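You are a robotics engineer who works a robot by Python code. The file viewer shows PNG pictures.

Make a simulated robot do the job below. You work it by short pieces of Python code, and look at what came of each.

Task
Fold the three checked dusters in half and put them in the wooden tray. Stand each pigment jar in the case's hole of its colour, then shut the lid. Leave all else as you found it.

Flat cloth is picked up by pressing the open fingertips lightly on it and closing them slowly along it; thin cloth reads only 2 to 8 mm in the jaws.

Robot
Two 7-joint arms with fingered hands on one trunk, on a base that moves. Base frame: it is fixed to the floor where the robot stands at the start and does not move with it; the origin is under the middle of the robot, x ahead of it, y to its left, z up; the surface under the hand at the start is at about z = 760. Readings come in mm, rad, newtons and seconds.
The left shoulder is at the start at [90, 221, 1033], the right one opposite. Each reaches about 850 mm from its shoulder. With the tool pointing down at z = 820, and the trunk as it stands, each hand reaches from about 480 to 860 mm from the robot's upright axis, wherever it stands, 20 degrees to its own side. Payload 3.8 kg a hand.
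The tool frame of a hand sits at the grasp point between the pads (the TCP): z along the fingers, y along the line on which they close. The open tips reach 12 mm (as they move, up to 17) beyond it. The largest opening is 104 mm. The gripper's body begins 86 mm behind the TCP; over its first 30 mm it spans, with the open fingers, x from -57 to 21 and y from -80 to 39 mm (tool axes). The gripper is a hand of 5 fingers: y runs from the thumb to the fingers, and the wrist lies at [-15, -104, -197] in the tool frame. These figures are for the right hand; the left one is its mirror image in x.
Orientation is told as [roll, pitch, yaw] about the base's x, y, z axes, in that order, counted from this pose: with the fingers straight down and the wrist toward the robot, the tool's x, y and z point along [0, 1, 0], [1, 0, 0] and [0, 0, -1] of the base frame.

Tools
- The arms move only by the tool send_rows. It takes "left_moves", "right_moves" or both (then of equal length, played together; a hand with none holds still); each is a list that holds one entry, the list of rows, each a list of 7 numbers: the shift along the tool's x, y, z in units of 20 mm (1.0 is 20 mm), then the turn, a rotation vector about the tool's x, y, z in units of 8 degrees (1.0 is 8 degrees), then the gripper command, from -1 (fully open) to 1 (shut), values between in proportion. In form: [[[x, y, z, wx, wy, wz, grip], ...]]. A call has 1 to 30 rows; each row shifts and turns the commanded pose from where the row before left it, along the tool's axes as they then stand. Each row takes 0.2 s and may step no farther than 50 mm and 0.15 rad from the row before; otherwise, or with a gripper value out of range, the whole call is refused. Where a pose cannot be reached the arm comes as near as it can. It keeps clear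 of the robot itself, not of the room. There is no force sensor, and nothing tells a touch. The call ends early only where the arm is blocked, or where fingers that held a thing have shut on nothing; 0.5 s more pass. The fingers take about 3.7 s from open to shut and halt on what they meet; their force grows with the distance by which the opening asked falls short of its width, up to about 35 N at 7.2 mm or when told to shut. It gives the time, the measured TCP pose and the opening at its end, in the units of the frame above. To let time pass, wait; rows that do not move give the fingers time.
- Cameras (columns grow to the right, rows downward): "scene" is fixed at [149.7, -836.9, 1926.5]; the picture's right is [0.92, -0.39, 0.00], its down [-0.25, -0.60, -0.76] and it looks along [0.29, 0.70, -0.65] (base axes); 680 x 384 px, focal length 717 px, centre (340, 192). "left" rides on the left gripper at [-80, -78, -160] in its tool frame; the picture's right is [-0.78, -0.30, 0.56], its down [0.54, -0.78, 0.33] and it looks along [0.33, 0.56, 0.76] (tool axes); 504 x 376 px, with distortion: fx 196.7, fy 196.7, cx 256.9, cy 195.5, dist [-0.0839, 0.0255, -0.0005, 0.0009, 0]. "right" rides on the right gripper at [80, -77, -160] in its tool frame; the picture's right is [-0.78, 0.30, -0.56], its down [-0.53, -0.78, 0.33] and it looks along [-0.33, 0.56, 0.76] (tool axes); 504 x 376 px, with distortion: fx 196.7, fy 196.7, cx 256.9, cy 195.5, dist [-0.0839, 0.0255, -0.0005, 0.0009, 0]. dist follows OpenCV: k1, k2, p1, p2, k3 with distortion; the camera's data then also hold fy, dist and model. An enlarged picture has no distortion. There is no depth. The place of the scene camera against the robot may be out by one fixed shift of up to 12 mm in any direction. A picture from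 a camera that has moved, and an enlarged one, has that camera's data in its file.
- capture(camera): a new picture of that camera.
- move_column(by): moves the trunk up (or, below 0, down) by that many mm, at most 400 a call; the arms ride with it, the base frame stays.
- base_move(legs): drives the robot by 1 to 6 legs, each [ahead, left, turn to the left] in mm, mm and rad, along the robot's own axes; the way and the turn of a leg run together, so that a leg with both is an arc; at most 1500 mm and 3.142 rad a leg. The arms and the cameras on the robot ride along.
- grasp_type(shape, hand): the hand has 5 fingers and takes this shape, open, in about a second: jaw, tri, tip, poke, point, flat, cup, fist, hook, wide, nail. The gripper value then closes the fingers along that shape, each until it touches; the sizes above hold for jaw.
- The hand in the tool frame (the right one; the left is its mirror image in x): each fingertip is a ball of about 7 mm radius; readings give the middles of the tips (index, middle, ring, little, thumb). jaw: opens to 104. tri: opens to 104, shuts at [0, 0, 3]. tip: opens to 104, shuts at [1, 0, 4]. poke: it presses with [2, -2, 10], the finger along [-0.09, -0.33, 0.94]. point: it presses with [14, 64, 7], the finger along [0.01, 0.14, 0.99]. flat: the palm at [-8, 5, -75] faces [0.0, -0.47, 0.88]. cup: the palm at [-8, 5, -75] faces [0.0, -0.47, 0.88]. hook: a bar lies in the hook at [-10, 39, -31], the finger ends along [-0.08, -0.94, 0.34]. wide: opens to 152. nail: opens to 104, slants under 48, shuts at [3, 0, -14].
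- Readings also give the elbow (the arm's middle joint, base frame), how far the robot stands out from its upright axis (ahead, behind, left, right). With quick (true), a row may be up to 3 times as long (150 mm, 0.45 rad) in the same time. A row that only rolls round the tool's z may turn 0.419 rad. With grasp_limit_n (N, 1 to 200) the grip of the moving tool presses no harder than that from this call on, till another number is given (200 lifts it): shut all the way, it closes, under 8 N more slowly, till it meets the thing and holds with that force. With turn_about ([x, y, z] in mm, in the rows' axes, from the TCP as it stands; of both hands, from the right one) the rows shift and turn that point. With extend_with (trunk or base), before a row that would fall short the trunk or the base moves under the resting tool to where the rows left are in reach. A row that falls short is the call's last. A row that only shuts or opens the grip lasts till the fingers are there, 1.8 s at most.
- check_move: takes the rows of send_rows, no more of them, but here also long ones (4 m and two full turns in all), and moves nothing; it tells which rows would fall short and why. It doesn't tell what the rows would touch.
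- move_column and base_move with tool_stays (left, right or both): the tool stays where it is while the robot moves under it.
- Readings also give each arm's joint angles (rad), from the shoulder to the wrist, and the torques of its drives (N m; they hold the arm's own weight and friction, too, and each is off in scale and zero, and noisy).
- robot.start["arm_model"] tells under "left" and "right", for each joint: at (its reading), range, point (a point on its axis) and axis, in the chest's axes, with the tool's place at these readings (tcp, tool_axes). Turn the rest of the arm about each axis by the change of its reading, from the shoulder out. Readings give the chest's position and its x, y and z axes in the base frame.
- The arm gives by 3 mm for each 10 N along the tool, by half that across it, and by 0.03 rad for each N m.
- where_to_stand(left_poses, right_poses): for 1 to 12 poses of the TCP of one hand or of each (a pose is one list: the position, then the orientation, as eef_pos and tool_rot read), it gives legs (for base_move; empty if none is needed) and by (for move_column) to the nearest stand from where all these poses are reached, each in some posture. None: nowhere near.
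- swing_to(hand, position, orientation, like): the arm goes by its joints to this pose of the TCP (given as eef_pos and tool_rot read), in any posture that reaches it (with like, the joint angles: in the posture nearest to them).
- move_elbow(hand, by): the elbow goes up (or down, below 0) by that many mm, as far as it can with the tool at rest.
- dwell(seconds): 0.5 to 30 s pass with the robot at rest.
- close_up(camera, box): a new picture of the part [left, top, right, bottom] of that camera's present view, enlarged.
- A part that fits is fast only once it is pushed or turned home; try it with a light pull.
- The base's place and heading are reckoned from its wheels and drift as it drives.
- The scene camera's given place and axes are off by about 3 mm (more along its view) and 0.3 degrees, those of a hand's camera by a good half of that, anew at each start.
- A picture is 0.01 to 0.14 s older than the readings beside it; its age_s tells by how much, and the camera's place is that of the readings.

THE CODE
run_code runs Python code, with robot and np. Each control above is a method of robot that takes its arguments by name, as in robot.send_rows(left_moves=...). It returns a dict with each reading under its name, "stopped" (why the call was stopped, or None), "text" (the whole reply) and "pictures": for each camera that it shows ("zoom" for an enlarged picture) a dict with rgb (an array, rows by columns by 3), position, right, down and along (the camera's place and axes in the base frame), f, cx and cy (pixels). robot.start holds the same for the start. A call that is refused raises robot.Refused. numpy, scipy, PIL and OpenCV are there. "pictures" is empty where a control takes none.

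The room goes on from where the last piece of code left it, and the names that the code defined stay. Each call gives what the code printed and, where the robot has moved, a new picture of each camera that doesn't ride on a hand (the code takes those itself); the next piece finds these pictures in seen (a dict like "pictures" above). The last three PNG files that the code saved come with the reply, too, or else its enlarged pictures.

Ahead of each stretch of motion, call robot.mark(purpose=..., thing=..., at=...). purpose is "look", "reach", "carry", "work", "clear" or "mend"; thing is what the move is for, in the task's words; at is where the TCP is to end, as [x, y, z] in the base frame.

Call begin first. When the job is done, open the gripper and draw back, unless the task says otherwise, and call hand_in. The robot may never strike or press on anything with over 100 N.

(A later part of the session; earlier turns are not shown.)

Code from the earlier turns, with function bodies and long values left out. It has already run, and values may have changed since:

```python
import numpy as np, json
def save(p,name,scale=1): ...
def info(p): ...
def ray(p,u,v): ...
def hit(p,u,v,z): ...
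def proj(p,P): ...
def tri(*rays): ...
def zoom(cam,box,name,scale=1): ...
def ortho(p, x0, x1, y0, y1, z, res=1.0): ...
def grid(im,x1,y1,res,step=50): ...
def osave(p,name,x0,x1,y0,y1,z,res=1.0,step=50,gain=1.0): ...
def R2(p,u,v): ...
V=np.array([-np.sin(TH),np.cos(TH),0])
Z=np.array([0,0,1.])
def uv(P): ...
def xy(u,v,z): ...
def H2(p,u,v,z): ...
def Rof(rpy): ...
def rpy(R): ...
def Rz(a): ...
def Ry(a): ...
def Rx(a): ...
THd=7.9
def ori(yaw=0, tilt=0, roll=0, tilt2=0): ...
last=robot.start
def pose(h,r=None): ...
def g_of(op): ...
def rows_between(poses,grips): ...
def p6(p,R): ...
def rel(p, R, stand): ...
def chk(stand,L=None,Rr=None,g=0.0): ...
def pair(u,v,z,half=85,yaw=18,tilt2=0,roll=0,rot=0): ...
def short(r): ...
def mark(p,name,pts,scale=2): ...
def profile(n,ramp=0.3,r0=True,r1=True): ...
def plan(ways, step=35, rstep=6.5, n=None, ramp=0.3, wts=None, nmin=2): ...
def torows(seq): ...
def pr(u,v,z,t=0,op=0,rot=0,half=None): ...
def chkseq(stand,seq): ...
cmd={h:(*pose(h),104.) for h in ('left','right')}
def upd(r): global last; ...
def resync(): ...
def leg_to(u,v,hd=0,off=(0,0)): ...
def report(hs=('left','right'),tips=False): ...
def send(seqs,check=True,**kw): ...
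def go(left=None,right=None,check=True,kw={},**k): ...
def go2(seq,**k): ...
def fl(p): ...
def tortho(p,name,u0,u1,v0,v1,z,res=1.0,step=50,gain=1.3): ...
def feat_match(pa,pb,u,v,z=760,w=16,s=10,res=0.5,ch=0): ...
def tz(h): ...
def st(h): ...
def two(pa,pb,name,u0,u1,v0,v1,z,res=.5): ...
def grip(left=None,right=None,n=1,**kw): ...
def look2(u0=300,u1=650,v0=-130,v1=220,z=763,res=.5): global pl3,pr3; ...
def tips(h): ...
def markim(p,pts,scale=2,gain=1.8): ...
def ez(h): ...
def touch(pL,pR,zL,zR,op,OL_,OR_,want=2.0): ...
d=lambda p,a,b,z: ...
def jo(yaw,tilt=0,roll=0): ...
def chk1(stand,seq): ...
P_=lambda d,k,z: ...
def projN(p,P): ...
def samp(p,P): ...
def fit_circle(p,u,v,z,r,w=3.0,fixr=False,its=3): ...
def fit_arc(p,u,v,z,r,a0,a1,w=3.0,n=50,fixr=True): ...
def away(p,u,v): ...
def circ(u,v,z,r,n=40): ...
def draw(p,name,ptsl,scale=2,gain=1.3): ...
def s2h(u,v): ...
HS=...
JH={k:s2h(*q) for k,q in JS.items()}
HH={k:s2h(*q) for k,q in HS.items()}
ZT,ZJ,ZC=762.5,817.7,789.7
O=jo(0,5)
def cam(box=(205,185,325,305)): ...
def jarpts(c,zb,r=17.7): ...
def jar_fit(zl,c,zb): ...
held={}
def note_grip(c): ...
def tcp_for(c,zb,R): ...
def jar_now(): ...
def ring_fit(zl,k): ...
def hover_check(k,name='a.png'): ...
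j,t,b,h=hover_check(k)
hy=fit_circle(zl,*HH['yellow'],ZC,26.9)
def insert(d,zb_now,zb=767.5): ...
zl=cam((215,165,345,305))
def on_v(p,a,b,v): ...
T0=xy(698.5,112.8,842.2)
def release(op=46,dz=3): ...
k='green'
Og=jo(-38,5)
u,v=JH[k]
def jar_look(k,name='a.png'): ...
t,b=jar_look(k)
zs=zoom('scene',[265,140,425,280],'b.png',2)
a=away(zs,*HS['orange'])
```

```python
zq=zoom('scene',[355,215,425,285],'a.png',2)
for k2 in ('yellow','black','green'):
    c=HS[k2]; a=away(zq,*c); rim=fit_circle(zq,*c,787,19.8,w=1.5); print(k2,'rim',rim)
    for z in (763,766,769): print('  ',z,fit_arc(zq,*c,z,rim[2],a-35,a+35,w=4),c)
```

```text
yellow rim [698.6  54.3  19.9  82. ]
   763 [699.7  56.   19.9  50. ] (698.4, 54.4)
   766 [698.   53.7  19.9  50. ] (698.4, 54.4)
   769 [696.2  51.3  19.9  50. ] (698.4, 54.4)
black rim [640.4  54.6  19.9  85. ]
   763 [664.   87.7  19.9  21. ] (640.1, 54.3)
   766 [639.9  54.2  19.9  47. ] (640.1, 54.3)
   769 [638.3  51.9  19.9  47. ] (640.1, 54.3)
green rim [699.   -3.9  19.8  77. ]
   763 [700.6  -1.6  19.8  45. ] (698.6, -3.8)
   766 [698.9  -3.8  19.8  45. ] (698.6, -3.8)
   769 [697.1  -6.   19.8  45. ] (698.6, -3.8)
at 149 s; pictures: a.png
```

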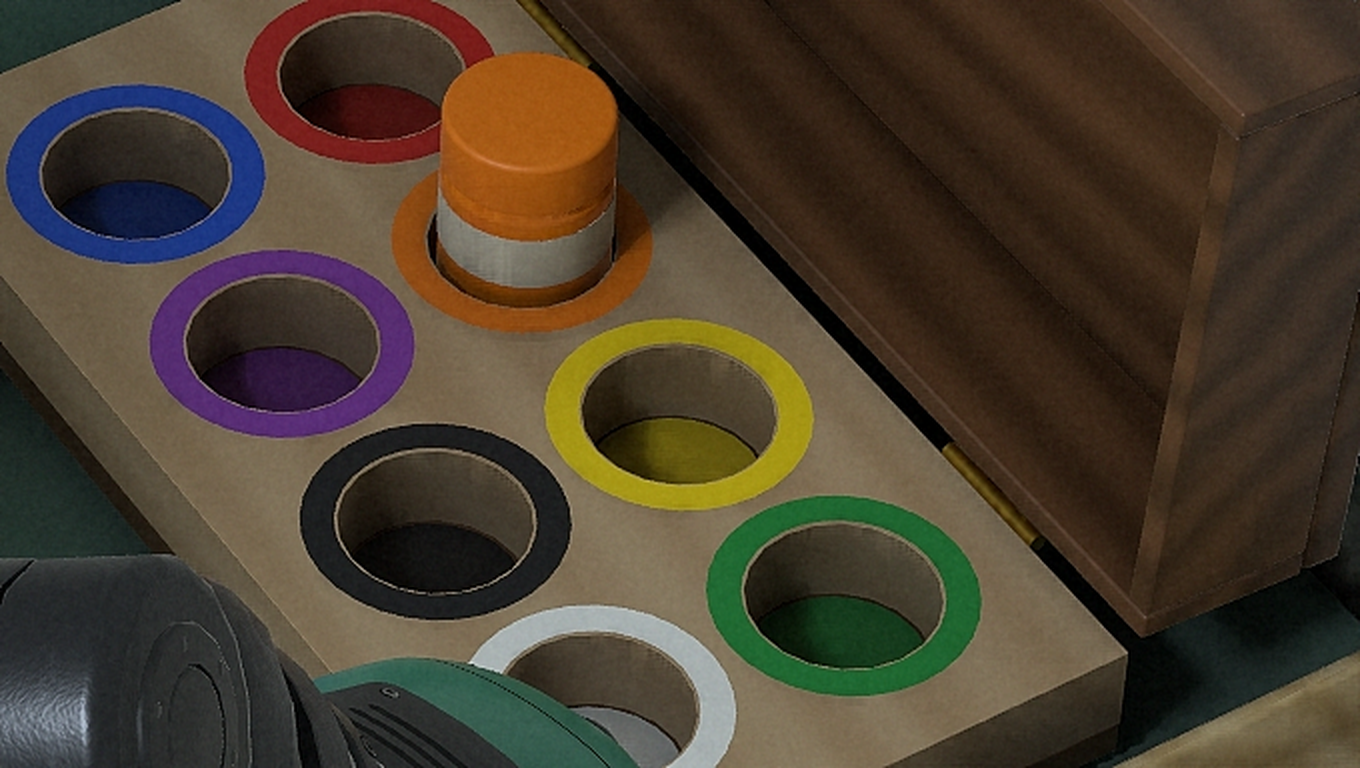

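```python
def pick(k,c,R,zt=810.5,op=49):
    p=pose('left')[0]; e=uv(p)-uv(cmd['left'][0])
    go(left=[(xy(c[0]-e[0],c[1]-e[1],zt),R,op)],n=4)
    grip(left=0,grasp_limit_n=12); report(('left',),True)
    zl=cam(); t,b=jar_fit(zl,c,ZT); print('gripped',t,b); 
    cc=b[:2] if (b is not None and b[3]>=30) else np.array(c)
    note_grip(cc); print('in tool',held['b']); return zl,cc
zl,cc=pick('green',t[:2],Og)
assert 24<last['left_opening']<36
k='green'
robot.mark(purpose='carry',thing='green pigment jar',at=fl(tcp_for(HH[k],771,O)))
go(left=[(tcp_for(cc+[-1,-1],800,Og),Og,0),(tcp_for((632,360),834,jo(-32,5)),jo(-32,5),0),(tcp_for((635,160),834,jo(-12,5)),jo(-12,5),0),(tcp_for((668,20),814,jo(-2,5)),jo(-2,5),0),(tcp_for(HH[k]+[-3,1],803,O),O,0),(tcp_for(HH[k],797,O),O,0)],step=32); report(('left',),True)
j,t,b,h=hover_check(k)
zs=zoom('scene',[340,190,460,290],'b.png',2)
```

```text
rows 4 t 150.4
t 152.1
left uv [634.5 404.9 810.1] err [-0.6  0.5 -0.4] rot err deg [ 0.  -0.1 -0. ] open 28.1 q [1.16, 0.95, -0.63, 1.37, 1.46, -1.15, -0.51]
   tips [[-7.8, 19.9, 4.8], [9.7, 20.1, 4.5], [24.4, -7.5, -60.3], [36.2, -6.9, -66.2], [0.1, -24.6, 3.0]] 
   tq [10.03, 5.07, 7.57, 4.52, 0.31, 0.75, -0.05]
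gripped [634.5 404.8  17.7  40. ] [633.9 404.9  16.7  43. ]
in tool [-0.3 -4.5 47.4]
rows 20 t 156.6
left uv [706.   -2.9 844.4] err [-0.   0.3 -0.2] rot err deg [-0.2  0.1 -0.1] open 27.0 q [1.68, -0.08, -1.23, 0.86, 0.62, -1.25, 0.94]
   tips [[-9.0, 20.5, 4.1], [10.5, 18.9, 3.9], [24.4, -4.9, -66.7], [37.4, -5.6, -70.5], [0.1, -24.6, 3.0]] 
   tq [13.43, -1.64, 5.38, 4.31, -0.59, 0.54, -0.02]
jar by pose [705.8  -3.1 796.8] top [706.5  -3.8  17.7  34. ] bottom [705.8  -3.7  16.7  42. ] hole [706.7  -3.5  26.9  75. ] nominal [705.7  -3.4]
at 157 s; pictures: scene, a.png, b.png
```

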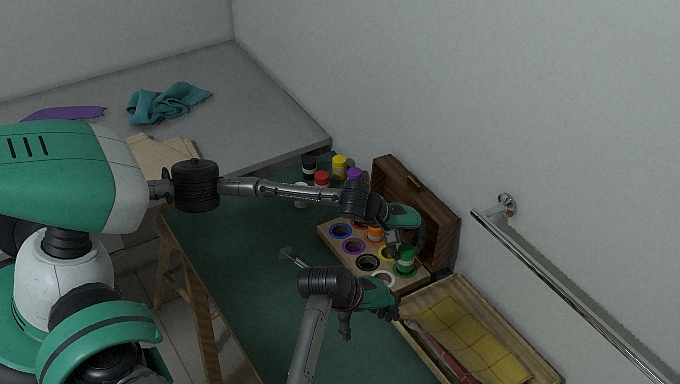

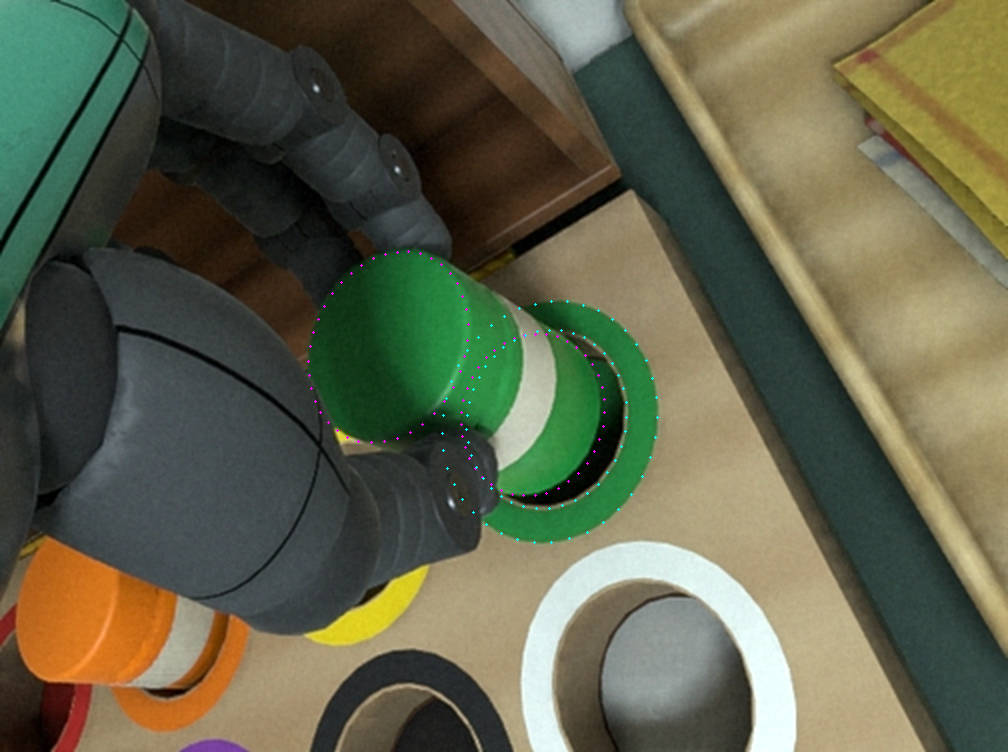

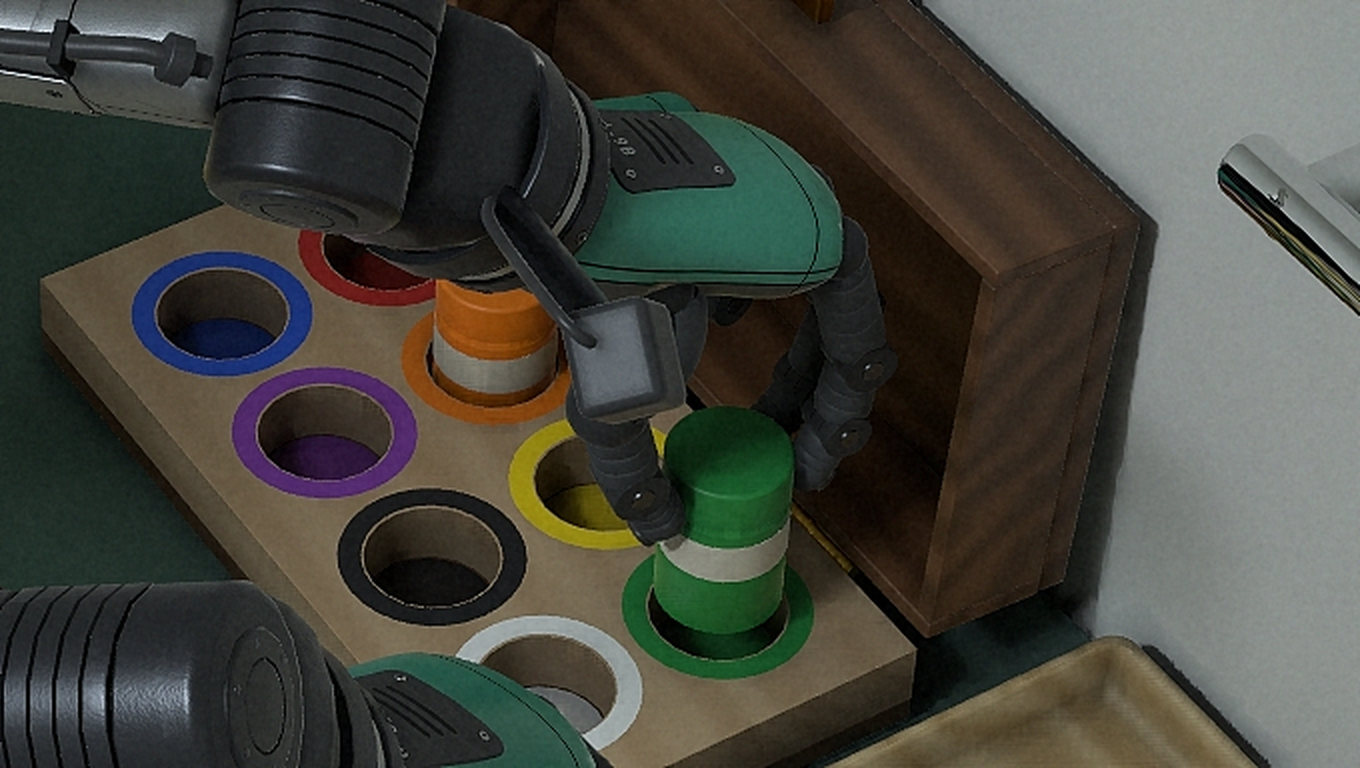

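```python
def corr(b,h,j):
    if b is None or h is None or b[3]<25 or h[3]<35: print('WEAK FIT'); return None
    d=h[:2]-b[:2]
    return d if np.linalg.norm(d)<5 else None
insert(corr(b,h,j)*0.7,797,770.5)
assert jar_now()[2]<774
robot.mark(purpose='clear',thing='green pigment jar',at=fl(cmd['left'][0]+Z*25))
send({'left':[cmd['left']]+release()})
k='white'; Ow=jo(-42,3); u,v=JH[k]
robot.mark(purpose='reach',thing='white pigment jar',at=fl(xy(u,v,810)))
go(left=[(xy(695,0,852),O,48),(xy(650,70,866),jo(-10,5),51),(xy(u-2,v-35,862),jo(-38,3),51),(xy(u,v+1,842),Ow,51)],step=32); report(('left',))
t,b=jar_look(k)
zs=zoom('scene',[265,140,445,300],'b.png',2)
```

```text
left cmd z 818.1 err [-0.1  0.   0.2] tipz [4.1, 3.9, -66.7, -70.5, 3.0] open 27.0 tq [13.76, -1.5, 5.64, 2.18, -0.47, 0.53, -0.04]
jar [706.4  -3.2 770.7]
rows 15 t 163.8
left uv [628.7 328.  841.1] err [-0.7  0.4 -0.9] rot err deg [-0.1  0.  -0. ] open 50.0 q [1.62, 1.01, -1.25, 1.48, 1.66, -1.01, -0.34]
white top [629.5 328.   17.7  50. ] bottom [628.9 328.2  16.7  44. ] nominal [629.4 326.5]
at 164 s; pictures: scene, a.png, b.png
```

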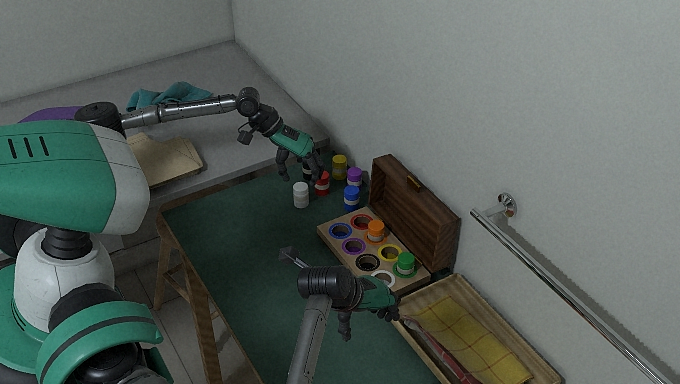

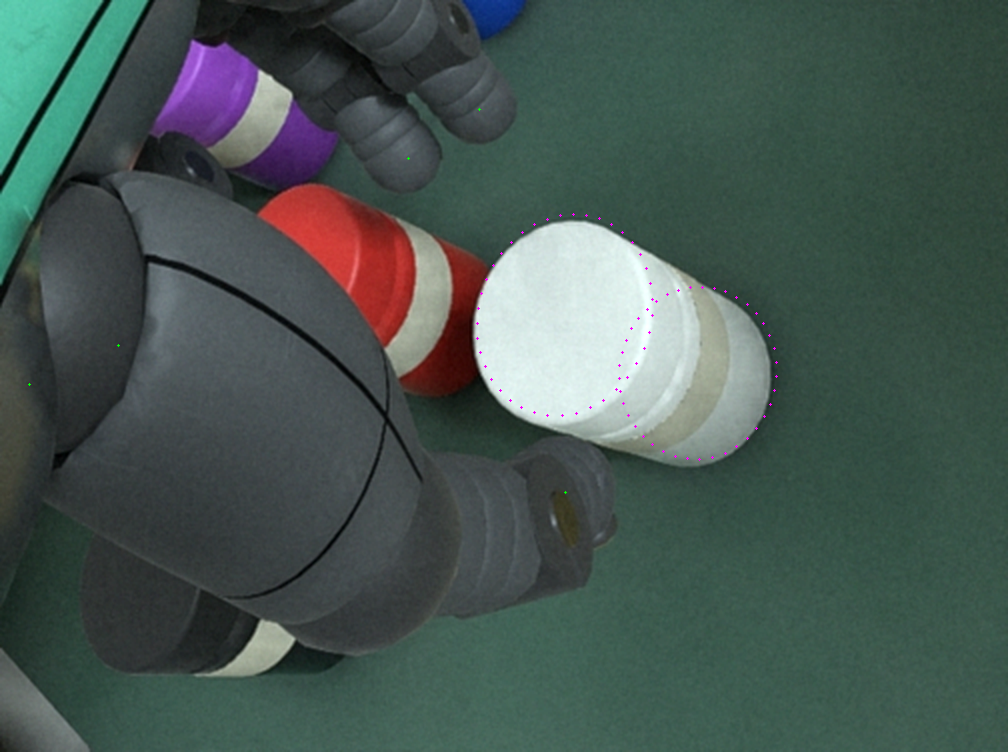

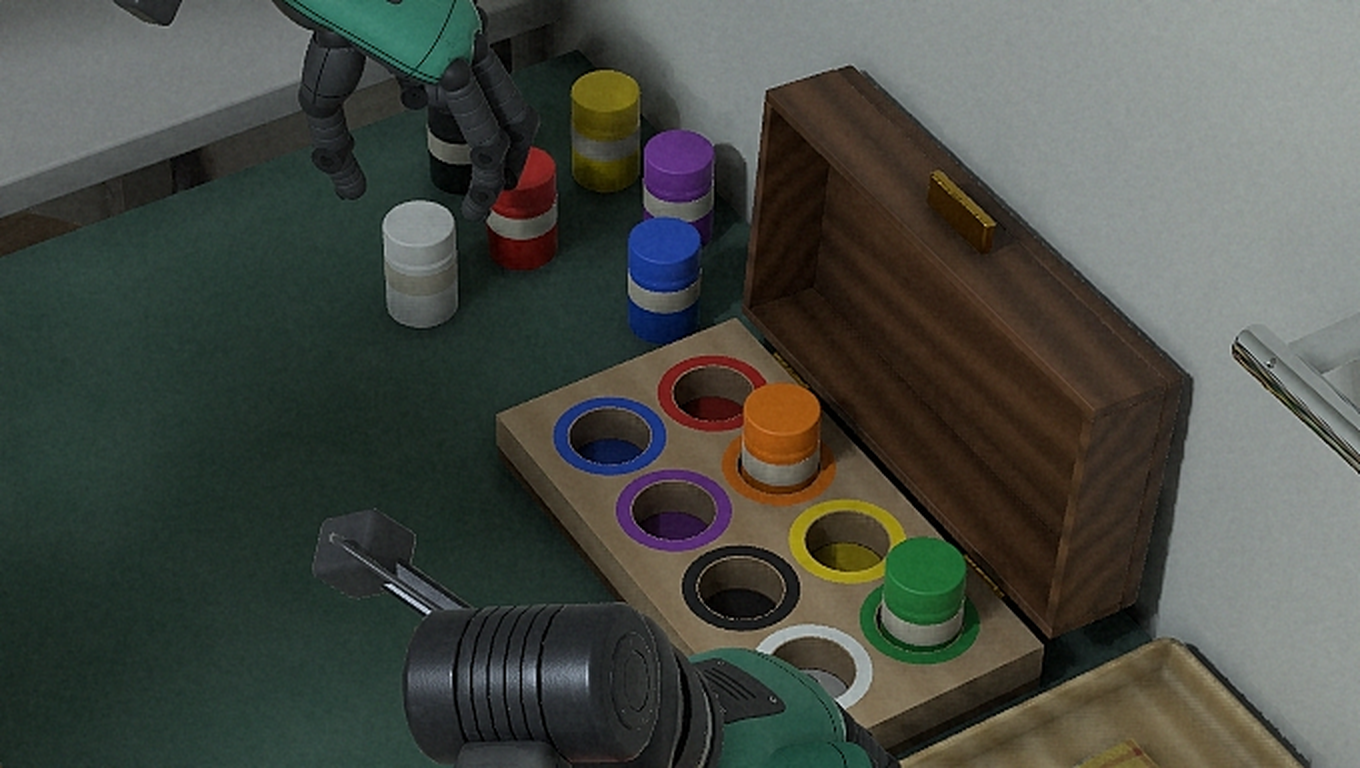

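```python
zl,cc=pick('white',t[:2],Ow)
assert 24<last['left_opening']<36
k='white'; Op=jo(-50,3)
robot.mark(purpose='carry',thing='white pigment jar',at=fl(tcp_for(HH[k],771,Op)))
go(left=[(tcp_for(cc+[-1,-2],790,Ow),Ow,0),(tcp_for((630,260),812,jo(-44,3)),jo(-44,3),0),(tcp_for((638,60),814,jo(-49,3)),jo(-49,3),0),(tcp_for(HH[k]+[-1,4],804,Op),Op,0),(tcp_for(HH[k],797,Op),Op,0)],step=32); report(('left',))
j,t,b,h=hover_check(k)
```

```text
rows 4 t 165.1
t 166.8
left uv [629.6 327.2 809.9] err [-0.5 -0.4 -0.6] rot err deg [ 0.   0.1 -0. ] open 27.8 q [1.56, 1.0, -1.26, 1.48, 1.64, -0.95, -0.36]
   tips [[-8.6, 19.8, 3.9], [9.3, 19.8, 3.8], [25.5, -7.0, -59.8], [35.5, -7.6, -65.4], [-0.3, -24.2, 3.2]] 
   tq [10.73, 1.95, 8.25, 2.39, 0.15, 0.7, -0.07]
gripped [629.1 328.2  17.7  38. ] [628.4 328.3  16.7  43. ]
in tool [-0.  -4.1 47.2]
rows 15 t 170.2
left uv [648.3  -3.8 843.8] err [-0.1  0.5 -0.6] rot err deg [ 0.1  0.2 -0.3] open 28.5 q [1.75, 0.22, -1.39, 1.14, 1.38, -0.97, 0.05]
jar by pose [647.3  -2.5 796.4] top [647.7  -2.5  17.7  39. ] bottom [646.8  -2.6  16.7  43. ] hole [649.1  -3.8  26.9  71. ] nominal [647.4  -3.2]
at 170 s; pictures: scene, a.png
```

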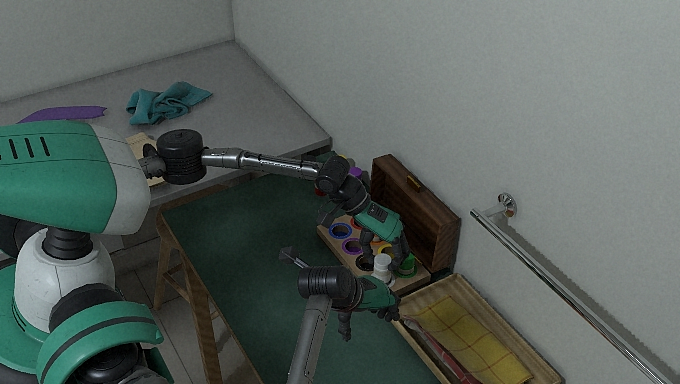

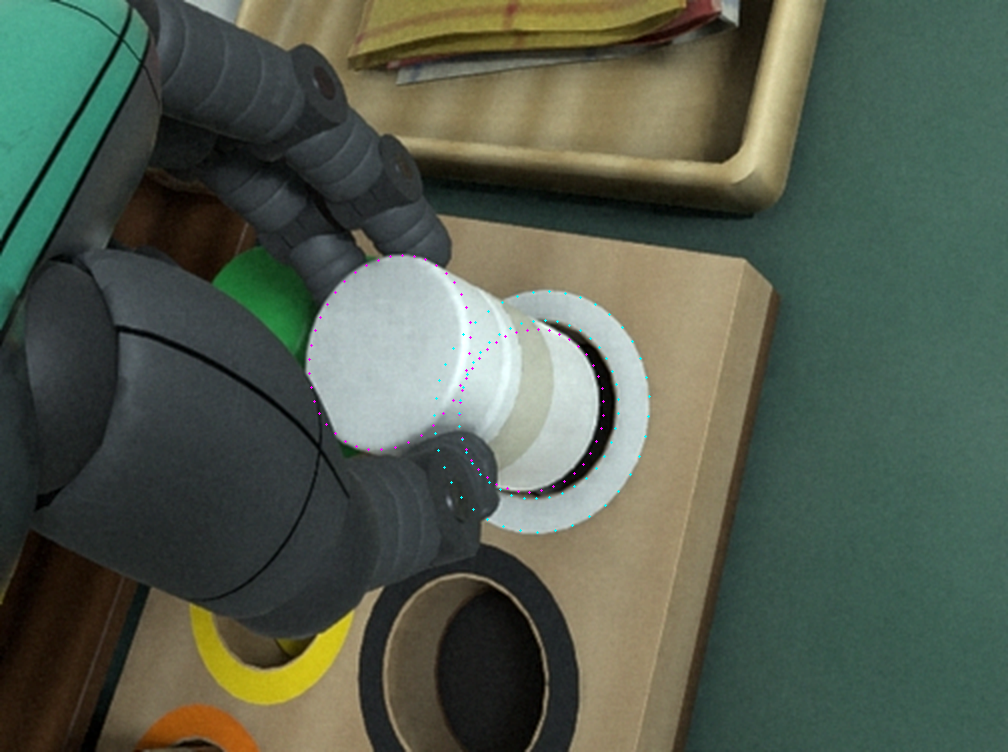

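```python
insert(corr(b,h,j)*0.8,797,770.5)
assert jar_now()[2]<774
robot.mark(purpose='clear',thing='white pigment jar',at=fl(cmd['left'][0]+Z*25))
send({'left':[cmd['left']]+release(45)})
k='red'; Or=jo(-4,5); u,v=JH[k]
robot.mark(purpose='reach',thing='red pigment jar',at=fl(xy(u,v,810)))
go(left=[(xy(648,2,853),Op,47),(xy(650,120,868),jo(-34,4),50),(xy(u-12,v-40,862),jo(-9,5),50),(xy(u,v+1,842),Or,50)],step=32); report(('left',))
t,b=jar_look(k)
zs=zoom('scene',[265,140,445,300],'b.png',2)
```

```text
left cmd z 817.9 err [-0.7  0.4  0.4] tipz [3.0, 4.8, -66.1, -71.3, 3.2] open 28.9 tq [12.48, -0.92, 6.62, 2.68, -0.07, 0.59, -0.03]
jar [648.6  -3.7 770.9]
rows 15 t 177.6
left uv [694.4 340.6 840.9] err [-0.7  1.1 -1.1] rot err deg [ 0.1 -0.1 -0.2] open 49.2 q [1.72, 0.88, -1.39, 1.42, 1.11, -0.99, 0.56]
red top [694.6 339.5  17.7  50. ] bottom [694.2 339.5  16.7  44. ] nominal [695.1 338.5]
at 178 s; pictures: scene, a.png, b.png
```

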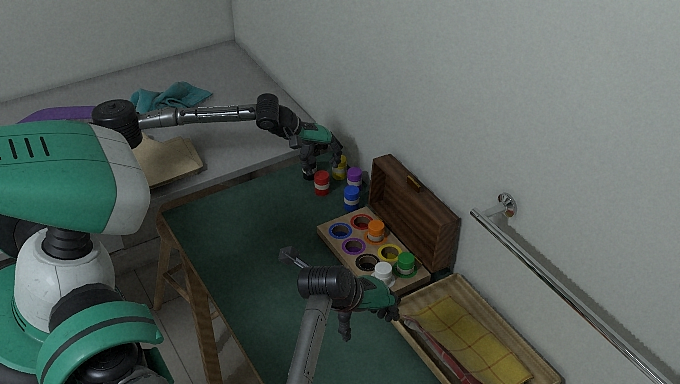

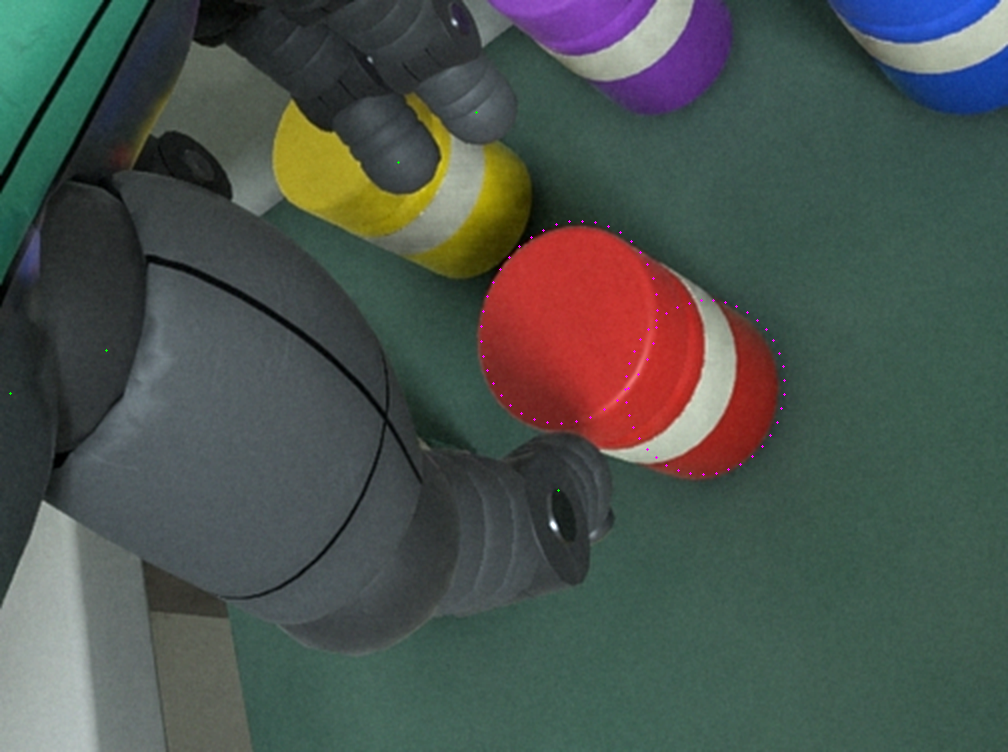

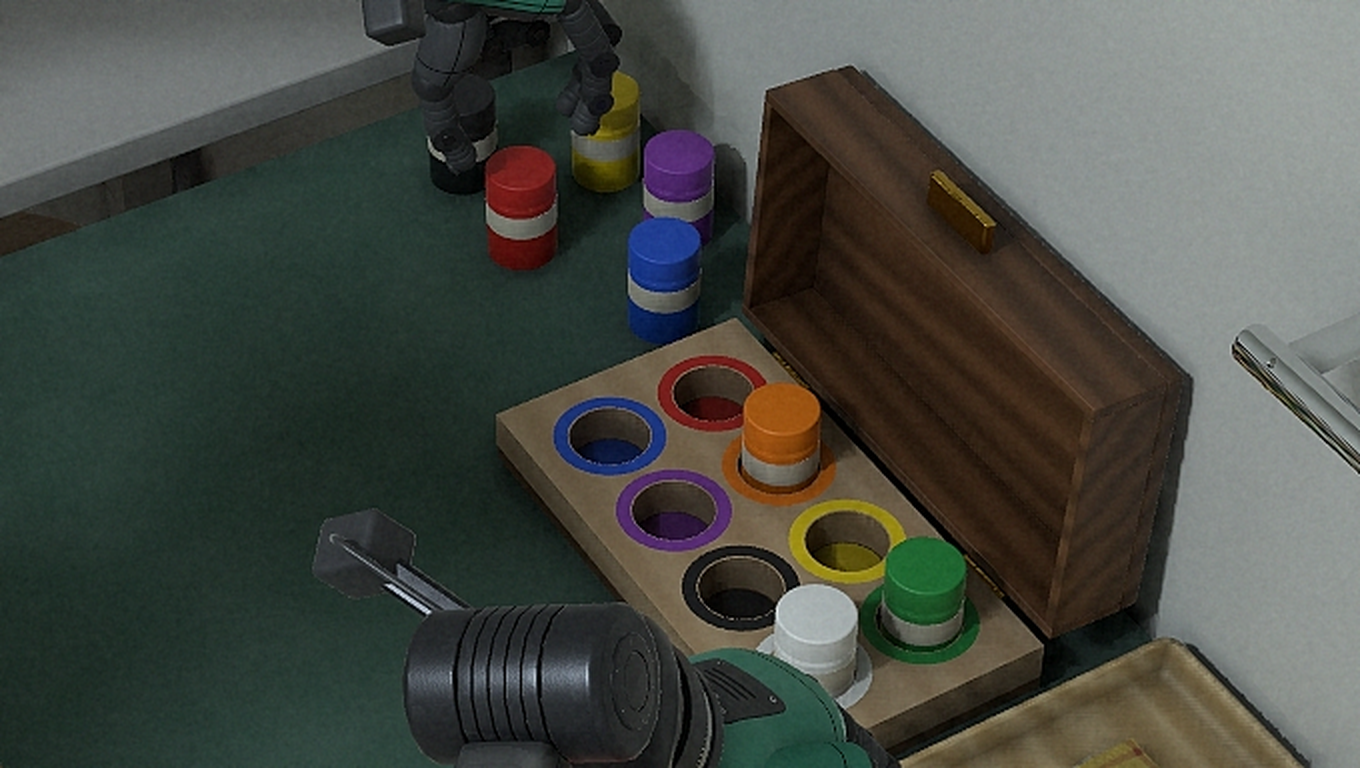

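```python
zl,cc=pick('red',t[:2],Or)
assert 24<last['left_opening']<36
k='red'; Op=jo(-1,5)
robot.mark(purpose='carry',thing='red pigment jar',at=fl(tcp_for(HH[k],771,Op)))
go(left=[(tcp_for(cc+[-3,-3],790,Or),Or,0),(tcp_for((672,260),807,Or),Or,0),(tcp_for((675,190),807,Op),Op,0),(tcp_for((695,173),803,Op),Op,0),(tcp_for(HH[k],797,Op),Op,0)],step=25); report(('left',))
j,t,b,h=hover_check(k)
zs=zoom('scene',[300,140,440,260],'b.png',2)
```

```text
rows 4 t 178.9
t 180.6
left uv [694.2 339.5 810.1] err [-1.1  1.1 -0.4] rot err deg [ 0.1  0.  -0.2] open 28.9 q [1.67, 0.88, -1.4, 1.42, 1.07, -0.94, 0.59]
   tips [[-8.5, 22.1, 3.8], [8.4, 20.9, 3.9], [25.7, -7.4, -58.8], [36.1, -7.9, -65.5], [0.1, -23.8, 2.6]] 
   tq [11.72, -0.03, 8.1, 1.8, -0.22, 0.55, -0.1]
gripped [694.4 339.8  17.7  32. ] [694.4 339.8  16.7  46. ]
in tool [ 0.3 -3.8 47.4]
rows 12 t 183.3
left uv [704.7 171.  843.8] err [-0.9  0.2 -0.8] rot err deg [ 0.3 -0.1  0.2] open 28.9 q [1.75, 0.49, -1.43, 1.32, 0.91, -1.15, 0.9]
jar by pose [704.8 171.2 796.2] top [705.  171.4  17.7  31. ] bottom [704.7 171.3  16.7  44. ] hole [705.8 170.5  26.9  72. ] nominal [705.9 171.1]
at 183 s; pictures: scene, a.png, b.png
```

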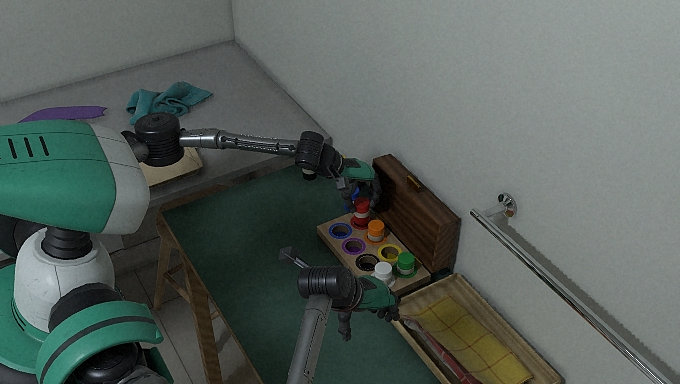

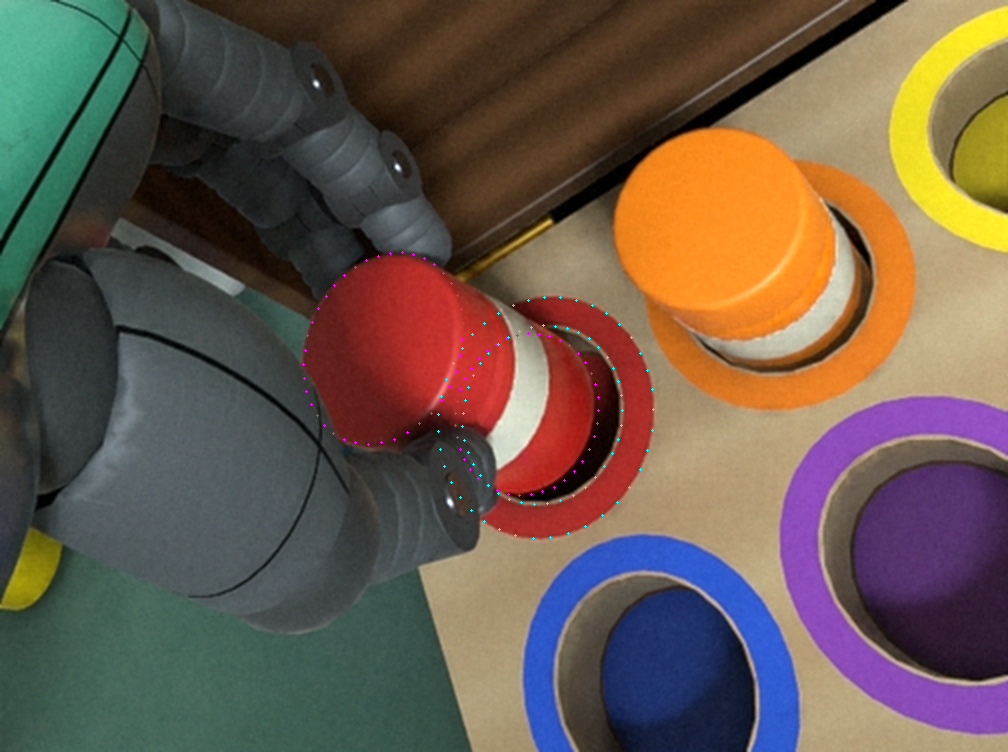

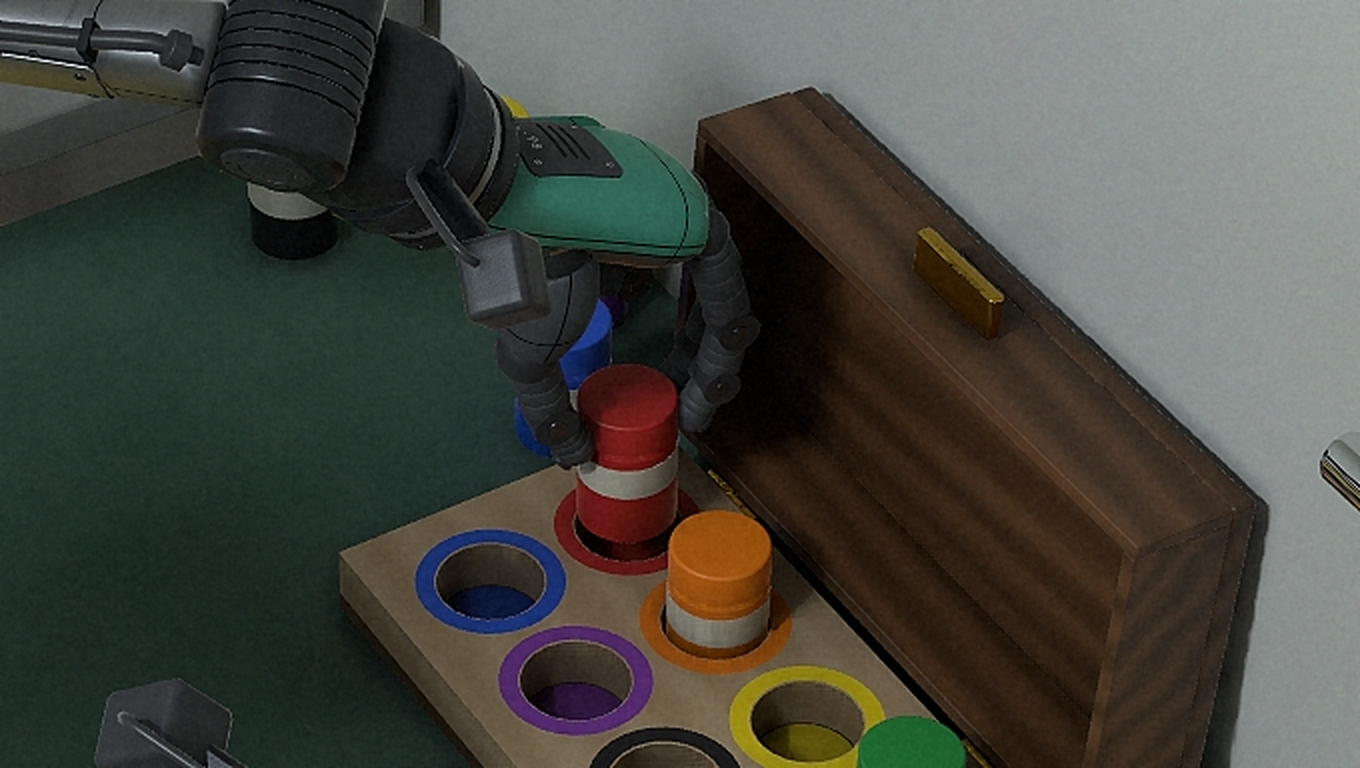

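```python
insert(corr(b,h,j)*0.8,797,770.5)
assert jar_now()[2]<774
robot.mark(purpose='clear',thing='red pigment jar',at=fl(cmd['left'][0]+Z*25))
send({'left':[cmd['left']]+release(45)})
k='blue'; Ob=jo(2,6); u,v=JH[k]
robot.mark(purpose='reach',thing='blue pigment jar',at=fl(xy(u,v,810)))
go(left=[(xy(700,171,850),Op,47),(xy(672,188,855),Op,49),(xy(676,243,853),Ob,49),(xy(712,v+2,848),Ob,49),(xy(u,v,842),Ob,49)],step=24); report(('left',))
t,b=jar_look(k)
zs=zoom('scene',[290,120,430,250],'b.png',2)
```

```text
left cmd z 818.1 err [-0.7  0.   0.8] tipz [3.3, 3.9, -65.9, -70.9, 3.3] open 28.9 tq [11.42, 0.19, 6.71, 1.95, -0.33, 0.0, -0.06]
jar [706.  170.3 771.3]
rows 9 t 189.7
left uv [726.8 253.1 841.3] err [-1.4  0.6 -0.7] rot err deg [ 0.1 -0.1 -0.1] open 47.7 q [1.75, 0.61, -1.44, 1.28, 0.95, -1.06, 0.82]
blue top [728.3 253.7  17.7  49. ] bottom [728.1 253.6  16.7  45. ] nominal [728.1 252.6]
at 190 s; pictures: scene, a.png, b.png
```

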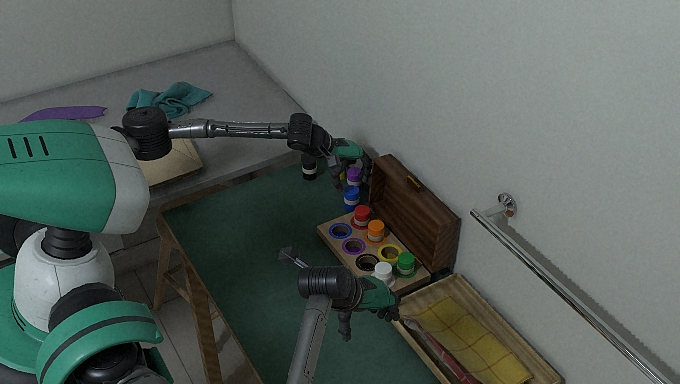

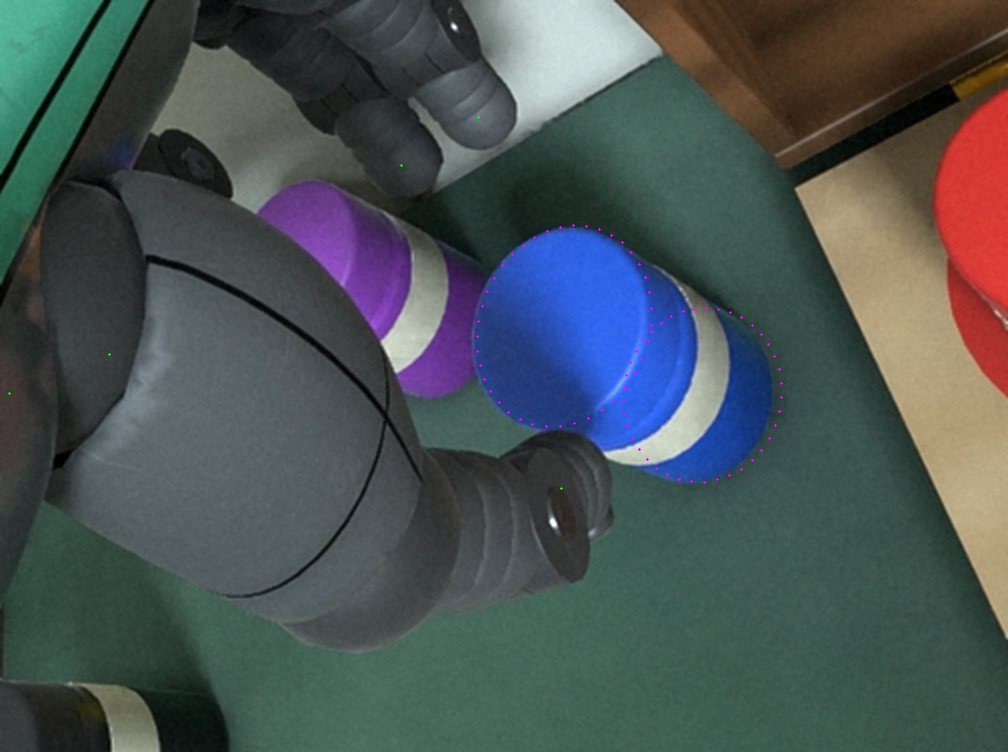

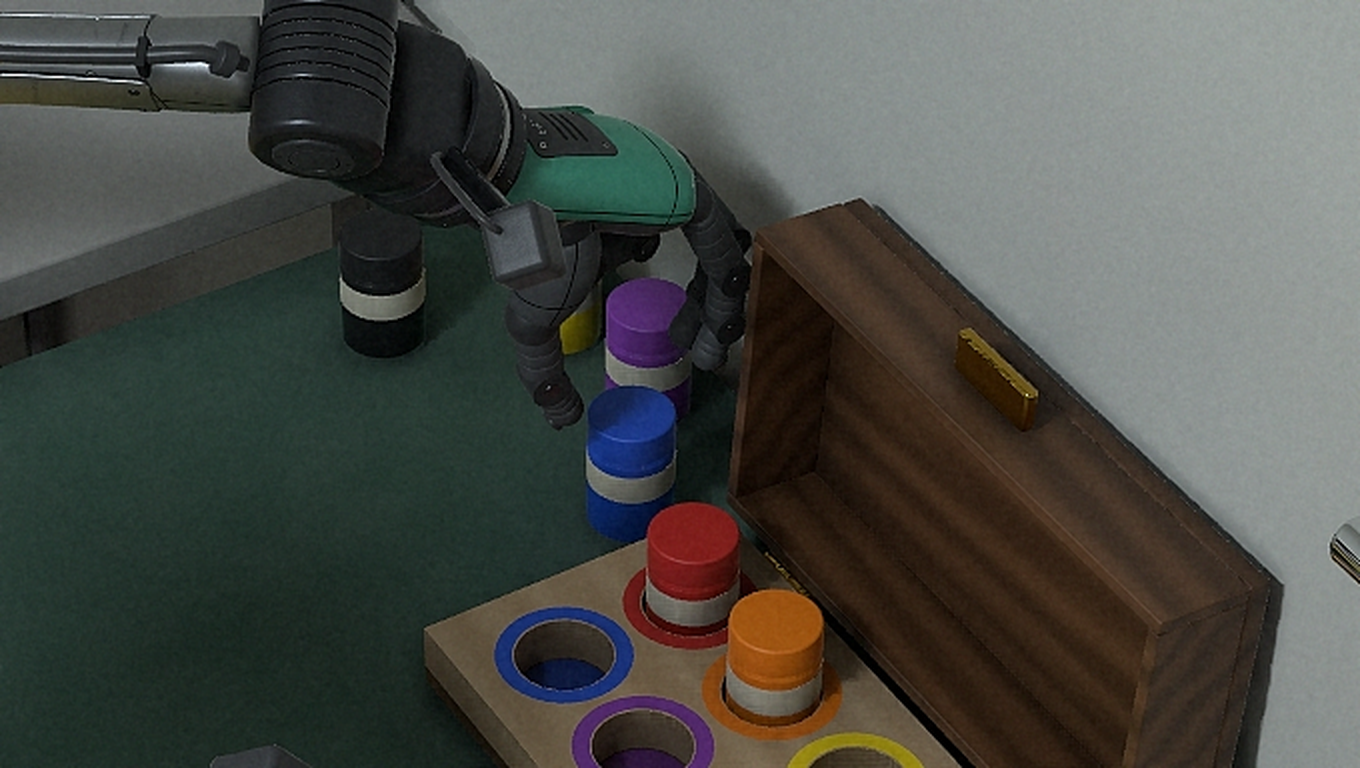

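```python
zl,cc=pick('blue',t[:2],Ob,op=47)
assert 24<last['left_opening']<36
k='blue'; Op=jo(-52,6)
robot.mark(purpose='carry',thing='blue pigment jar',at=fl(tcp_for(HH[k],771,Op)))
go(left=[(tcp_for(cc+[-6,1],785,Ob),Ob,0),(tcp_for((680,250),807,jo(-12,6)),jo(-12,6),0),(tcp_for((650,200),808,jo(-40,6)),jo(-40,6),0),(tcp_for(HH[k]+[0,3],802,Op),Op,0),(tcp_for(HH[k],797,Op),Op,0)],step=25); report(('left',))
j,t,b,h=hover_check(k)
```

```text
rows 4 t 190.9
t 192.8
left uv [728.9 254.  810.3] err [-0.7  0.9 -0.2] rot err deg [-0.   0.  -0.1] open 29.6 q [1.7, 0.6, -1.44, 1.26, 0.91, -1.01, 0.84]
   tips [[-8.1, 19.0, 3.3], [9.6, 20.0, 4.4], [25.2, -6.7, -60.4], [35.8, -6.8, -66.4], [-0.1, -24.7, 3.1]] 
   tq [13.0, -0.69, 7.78, 1.74, -0.35, 0.46, -0.08]
gripped [727.5 253.4  17.7  33. ] [727.7 253.2  16.7  44. ]
in tool [-0.7 -6.3 47.4]
rows 13 t 195.7
left uv [648.2 171.8 844.2] err [-0.8  1.  -0.6] rot err deg [ 0.1 -0.2 -0.1] open 28.5 q [1.67, 0.69, -1.32, 1.39, 1.6, -0.96, -0.28]
jar by pose [646.7 172.4 796.4] top [647.7 173.8  17.7  39. ] bottom [647.3 172.9  16.7  42. ] hole [648.  170.3  26.9  77. ] nominal [647.6 171.4]
at 196 s; pictures: scene, a.png
```

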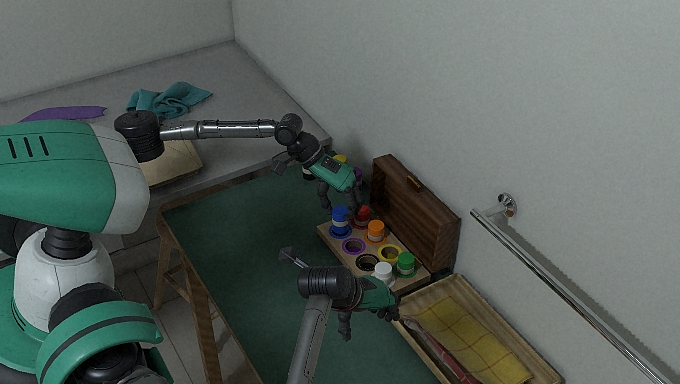

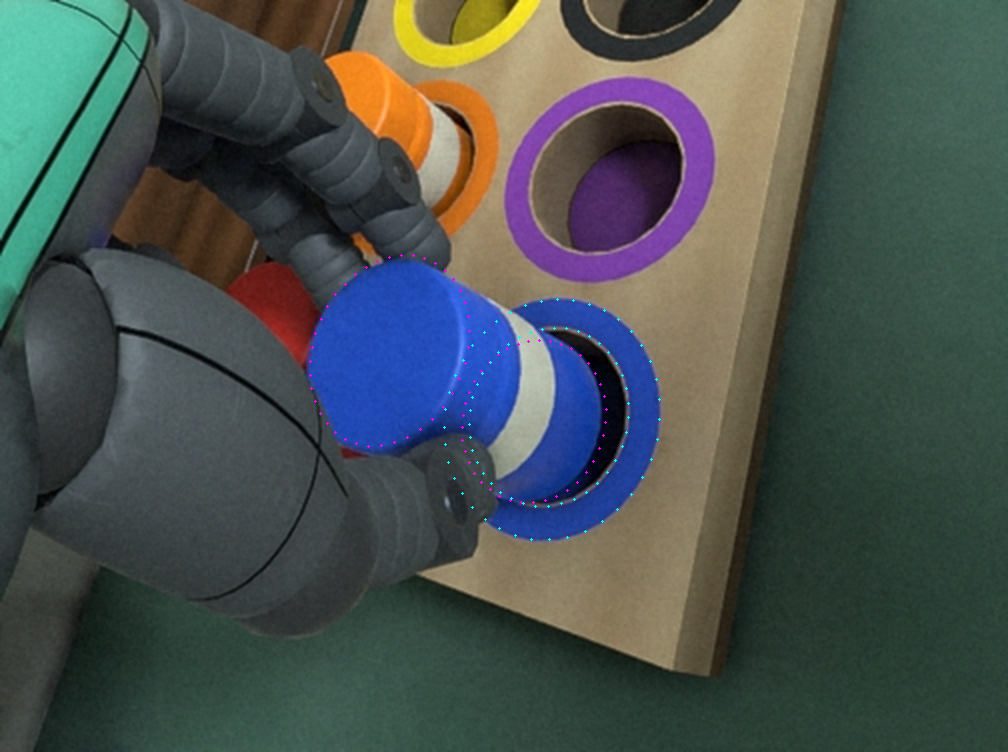

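```python
insert(corr(b,h,j)*0.85,797,770.5)
assert jar_now()[2]<774
robot.mark(purpose='clear',thing='blue pigment jar',at=fl(cmd['left'][0]+Z*25))
send({'left':[cmd['left']]+release(45)})
def hand_model(w):
    yt=max(w/2+6.5,20); yb=max(w/2+8,24); S=[]
    def chain(ps):
        for (a,ra),(b_,rb) in zip(ps[:-1],ps[1:]):
            for f in np.linspace(0,1,6): S.append([*(np.array(a)*(1-f)+np.array(b_)*f),ra*(1-f)+rb*f])
    chain([((-9,yt,4),7.5),((-10,yt+8,-11),8.5),((-11,yt*.6+25,-34),9),((-12,30,-82),11)])
    chain([((9,yt,4),7.5),((10,yt+15,-9),8.5),((10,yt*.6+39,-36),9),((10,32,-85),11)])
    chain([((0,-yb,3),9),((0,-yb-11,-17),11),((0,-44,-49),14),((0,-48,-80),22)])
    chain([((25,-6,-58),8),((27,25,-42),9),((28,30,-85),11)]); chain([((36,-7,-63),8),((42,20,-50),9),((46,24,-88),11)])
    chain([((-4,18,-100),21),((37,14,-100),21)]); chain([((-2,-30,-130),24),((35,-30,-130),24)])
    chain([((-84,-84,-170),22),((0,-70,-160),12)]); chain([((15,-65,-150),40),((15,-104,-197),48)])
    return np.array(S)
def sd_box(P,lo,hi):
    d=np.maximum(np.array(lo)-P,P-np.array(hi)); return np.linalg.norm(np.maximum(d,0),axis=1)+np.minimum(d.max(1),0)
def clear(p,R,w,jars,det=False):
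    S=hand_model(w); P=(p+S[:,:3]@R.T)@Rz(THd); r=S[:,3]; out={'wall':806-P[:,0]-r,'table':P[:,2]-760-r,'case':sd_box(P,(612,-44,760),(748,214,790))-r}
    out['lid']=np.min([sd_box(P,lo,hi) for lo,hi in [((750,205,790),(806,214,930)),((750,-46,790),(806,-37,930)),((755,-46,920),(806,214,930)),((790,-46,790),(806,214,930)),((749,-46,790),(806,214,800)),((779,60,928),(787,108,948))]],0)-r
    for n,(u_,v_,zt) in jars.items():
        d=np.stack([np.hypot(P[:,0]-u_,P[:,1]-v_)-17.7,P[:,2]-zt],1); out[n]=np.linalg.norm(np.maximum(d,0),axis=1)+np.minimum(d.max(1),0)-r
    m={n:round(float(x.min()),1) for n,x in out.items()}
    return m if det else min(m.values())
def jars_(table,case): return {**{n:(*JH[n],818) for n in table},**{'c_'+n:(*HH[n],827) for n in case}}
done=['orange','green','white','red','blue']
def search(k,table,case):
    res=[]
    for roll in (15,20,25,30,35,40):
        for tilt in (0,5,10):
            pk=max((min(clear(xy(*JH[k],808+dz),jo(y,tilt,roll),47,jars_(table,case)) for dz in (0,25)),y) for y in range(-90,1,5))
            pl=max((min(clear(xy(*HH[k],817+dz),jo(y,tilt,roll),w_,jars_(table,case)) for dz,w_ in ((0,43),(28,43))),y) for y in range(-70,31,5))
            res.append((min(pk[0],pl[0]),roll,tilt,pk,pl))
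    for r_ in res: print(k,r_)
search('yellow',['black','purple'],done); search('purple',['black'],done+['yellow']); 
print(max((clear(xy(*HH['black'],819),jo(y,3),43,jars_([],done+['yellow','purple'])),y) for y in range(-70,0,3)))
```

```text
left cmd z 818.3 err [-1.2  0.5  1.8] tipz [4.2, 4.4, -65.6, -71.8, 3.4] open 28.5 tq [11.12, -0.41, 7.06, 1.69, -0.08, 0.53, -0.13]
jar [647.  169.6 772.3]
yellow (-2.6, 15, 0, (-2.6, -75), (7.6, -30))
yellow (-0.9, 15, 5, (-0.9, -55), (11.7, -30))
yellow (1.7, 15, 10, (1.7, -80), (10.0, -20))
yellow (-2.2, 20, 0, (-2.2, -50), (9.7, -25))
yellow (-0.4, 20, 5, (-0.4, -50), (12.4, -25))
yellow (1.9, 20, 10, (1.9, -80), (10.1, -15))
yellow (-3.0, 25, 0, (-3.0, -75), (11.1, -25))
yellow (-1.4, 25, 5, (-1.4, -75), (12.7, -20))
yellow (1.7, 25, 10, (1.7, -80), (10.2, -10))
yellow (-3.4, 30, 0, (-3.4, -75), (11.5, -20))
yellow (-1.1, 30, 5, (-1.1, -45), (12.8, -15))
yellow (1.5, 30, 10, (1.5, -80), (10.3, -5))
yellow (-3.4, 35, 0, (-3.4, -40), (11.1, -15))
yellow (-1.1, 35, 5, (-1.1, -80), (12.7, -15))
yellow (1.5, 35, 10, (1.5, -85), (10.5, 0))
yellow (-4.1, 40, 0, (-4.1, -75), (10.7, -10))
yellow (-1.1, 40, 5, (-1.1, -80), (12.3, -15))
yellow (1.8, 40, 10, (1.8, -85), (10.6, -10))
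purple (-1.6, 15, 0, (-1.6, -90), (10.3, -50))
purple (-1.6, 15, 5, (-1.6, -90), (10.3, -50))
purple (-1.6, 15, 10, (-1.6, -90), (10.0, -50))
purple (3.6, 20, 0, (3.6, -90), (10.6, -50))
purple (3.6, 20, 5, (3.6, -90), (10.6, -50))
purple (3.6, 20, 10, (3.6, -90), (10.1, -50))
purple (9.1, 25, 0, (9.1, -90), (10.8, -50))
purple (9.1, 25, 5, (9.1, -90), (10.8, -50))
purple (9.1, 25, 10, (9.1, -90), (10.2, -50))
purple (10.8, 30, 0, (14.6, -90), (10.8, -50))
purple (10.9, 30, 5, (14.6, -90), (10.9, -50))
purple (10.3, 30, 10, (14.6, -90), (10.3, -50))
purple (10.9, 35, 0, (17.8, -90), (10.9, -50))
purple (11.0, 35, 5, (17.8, -90), (11.0, -50))
purple (10.5, 35, 10, (17.8, -90), (10.5, -50))
purple (10.7, 40, 0, (18.0, -90), (10.7, -50))
purple (11.2, 40, 5, (18.0, -90), (11.2, -50))
purple (10.6, 40, 10, (18.0, -90), (10.6, -50))
(5.7, -46)
at 200 s; pictures: scene
```

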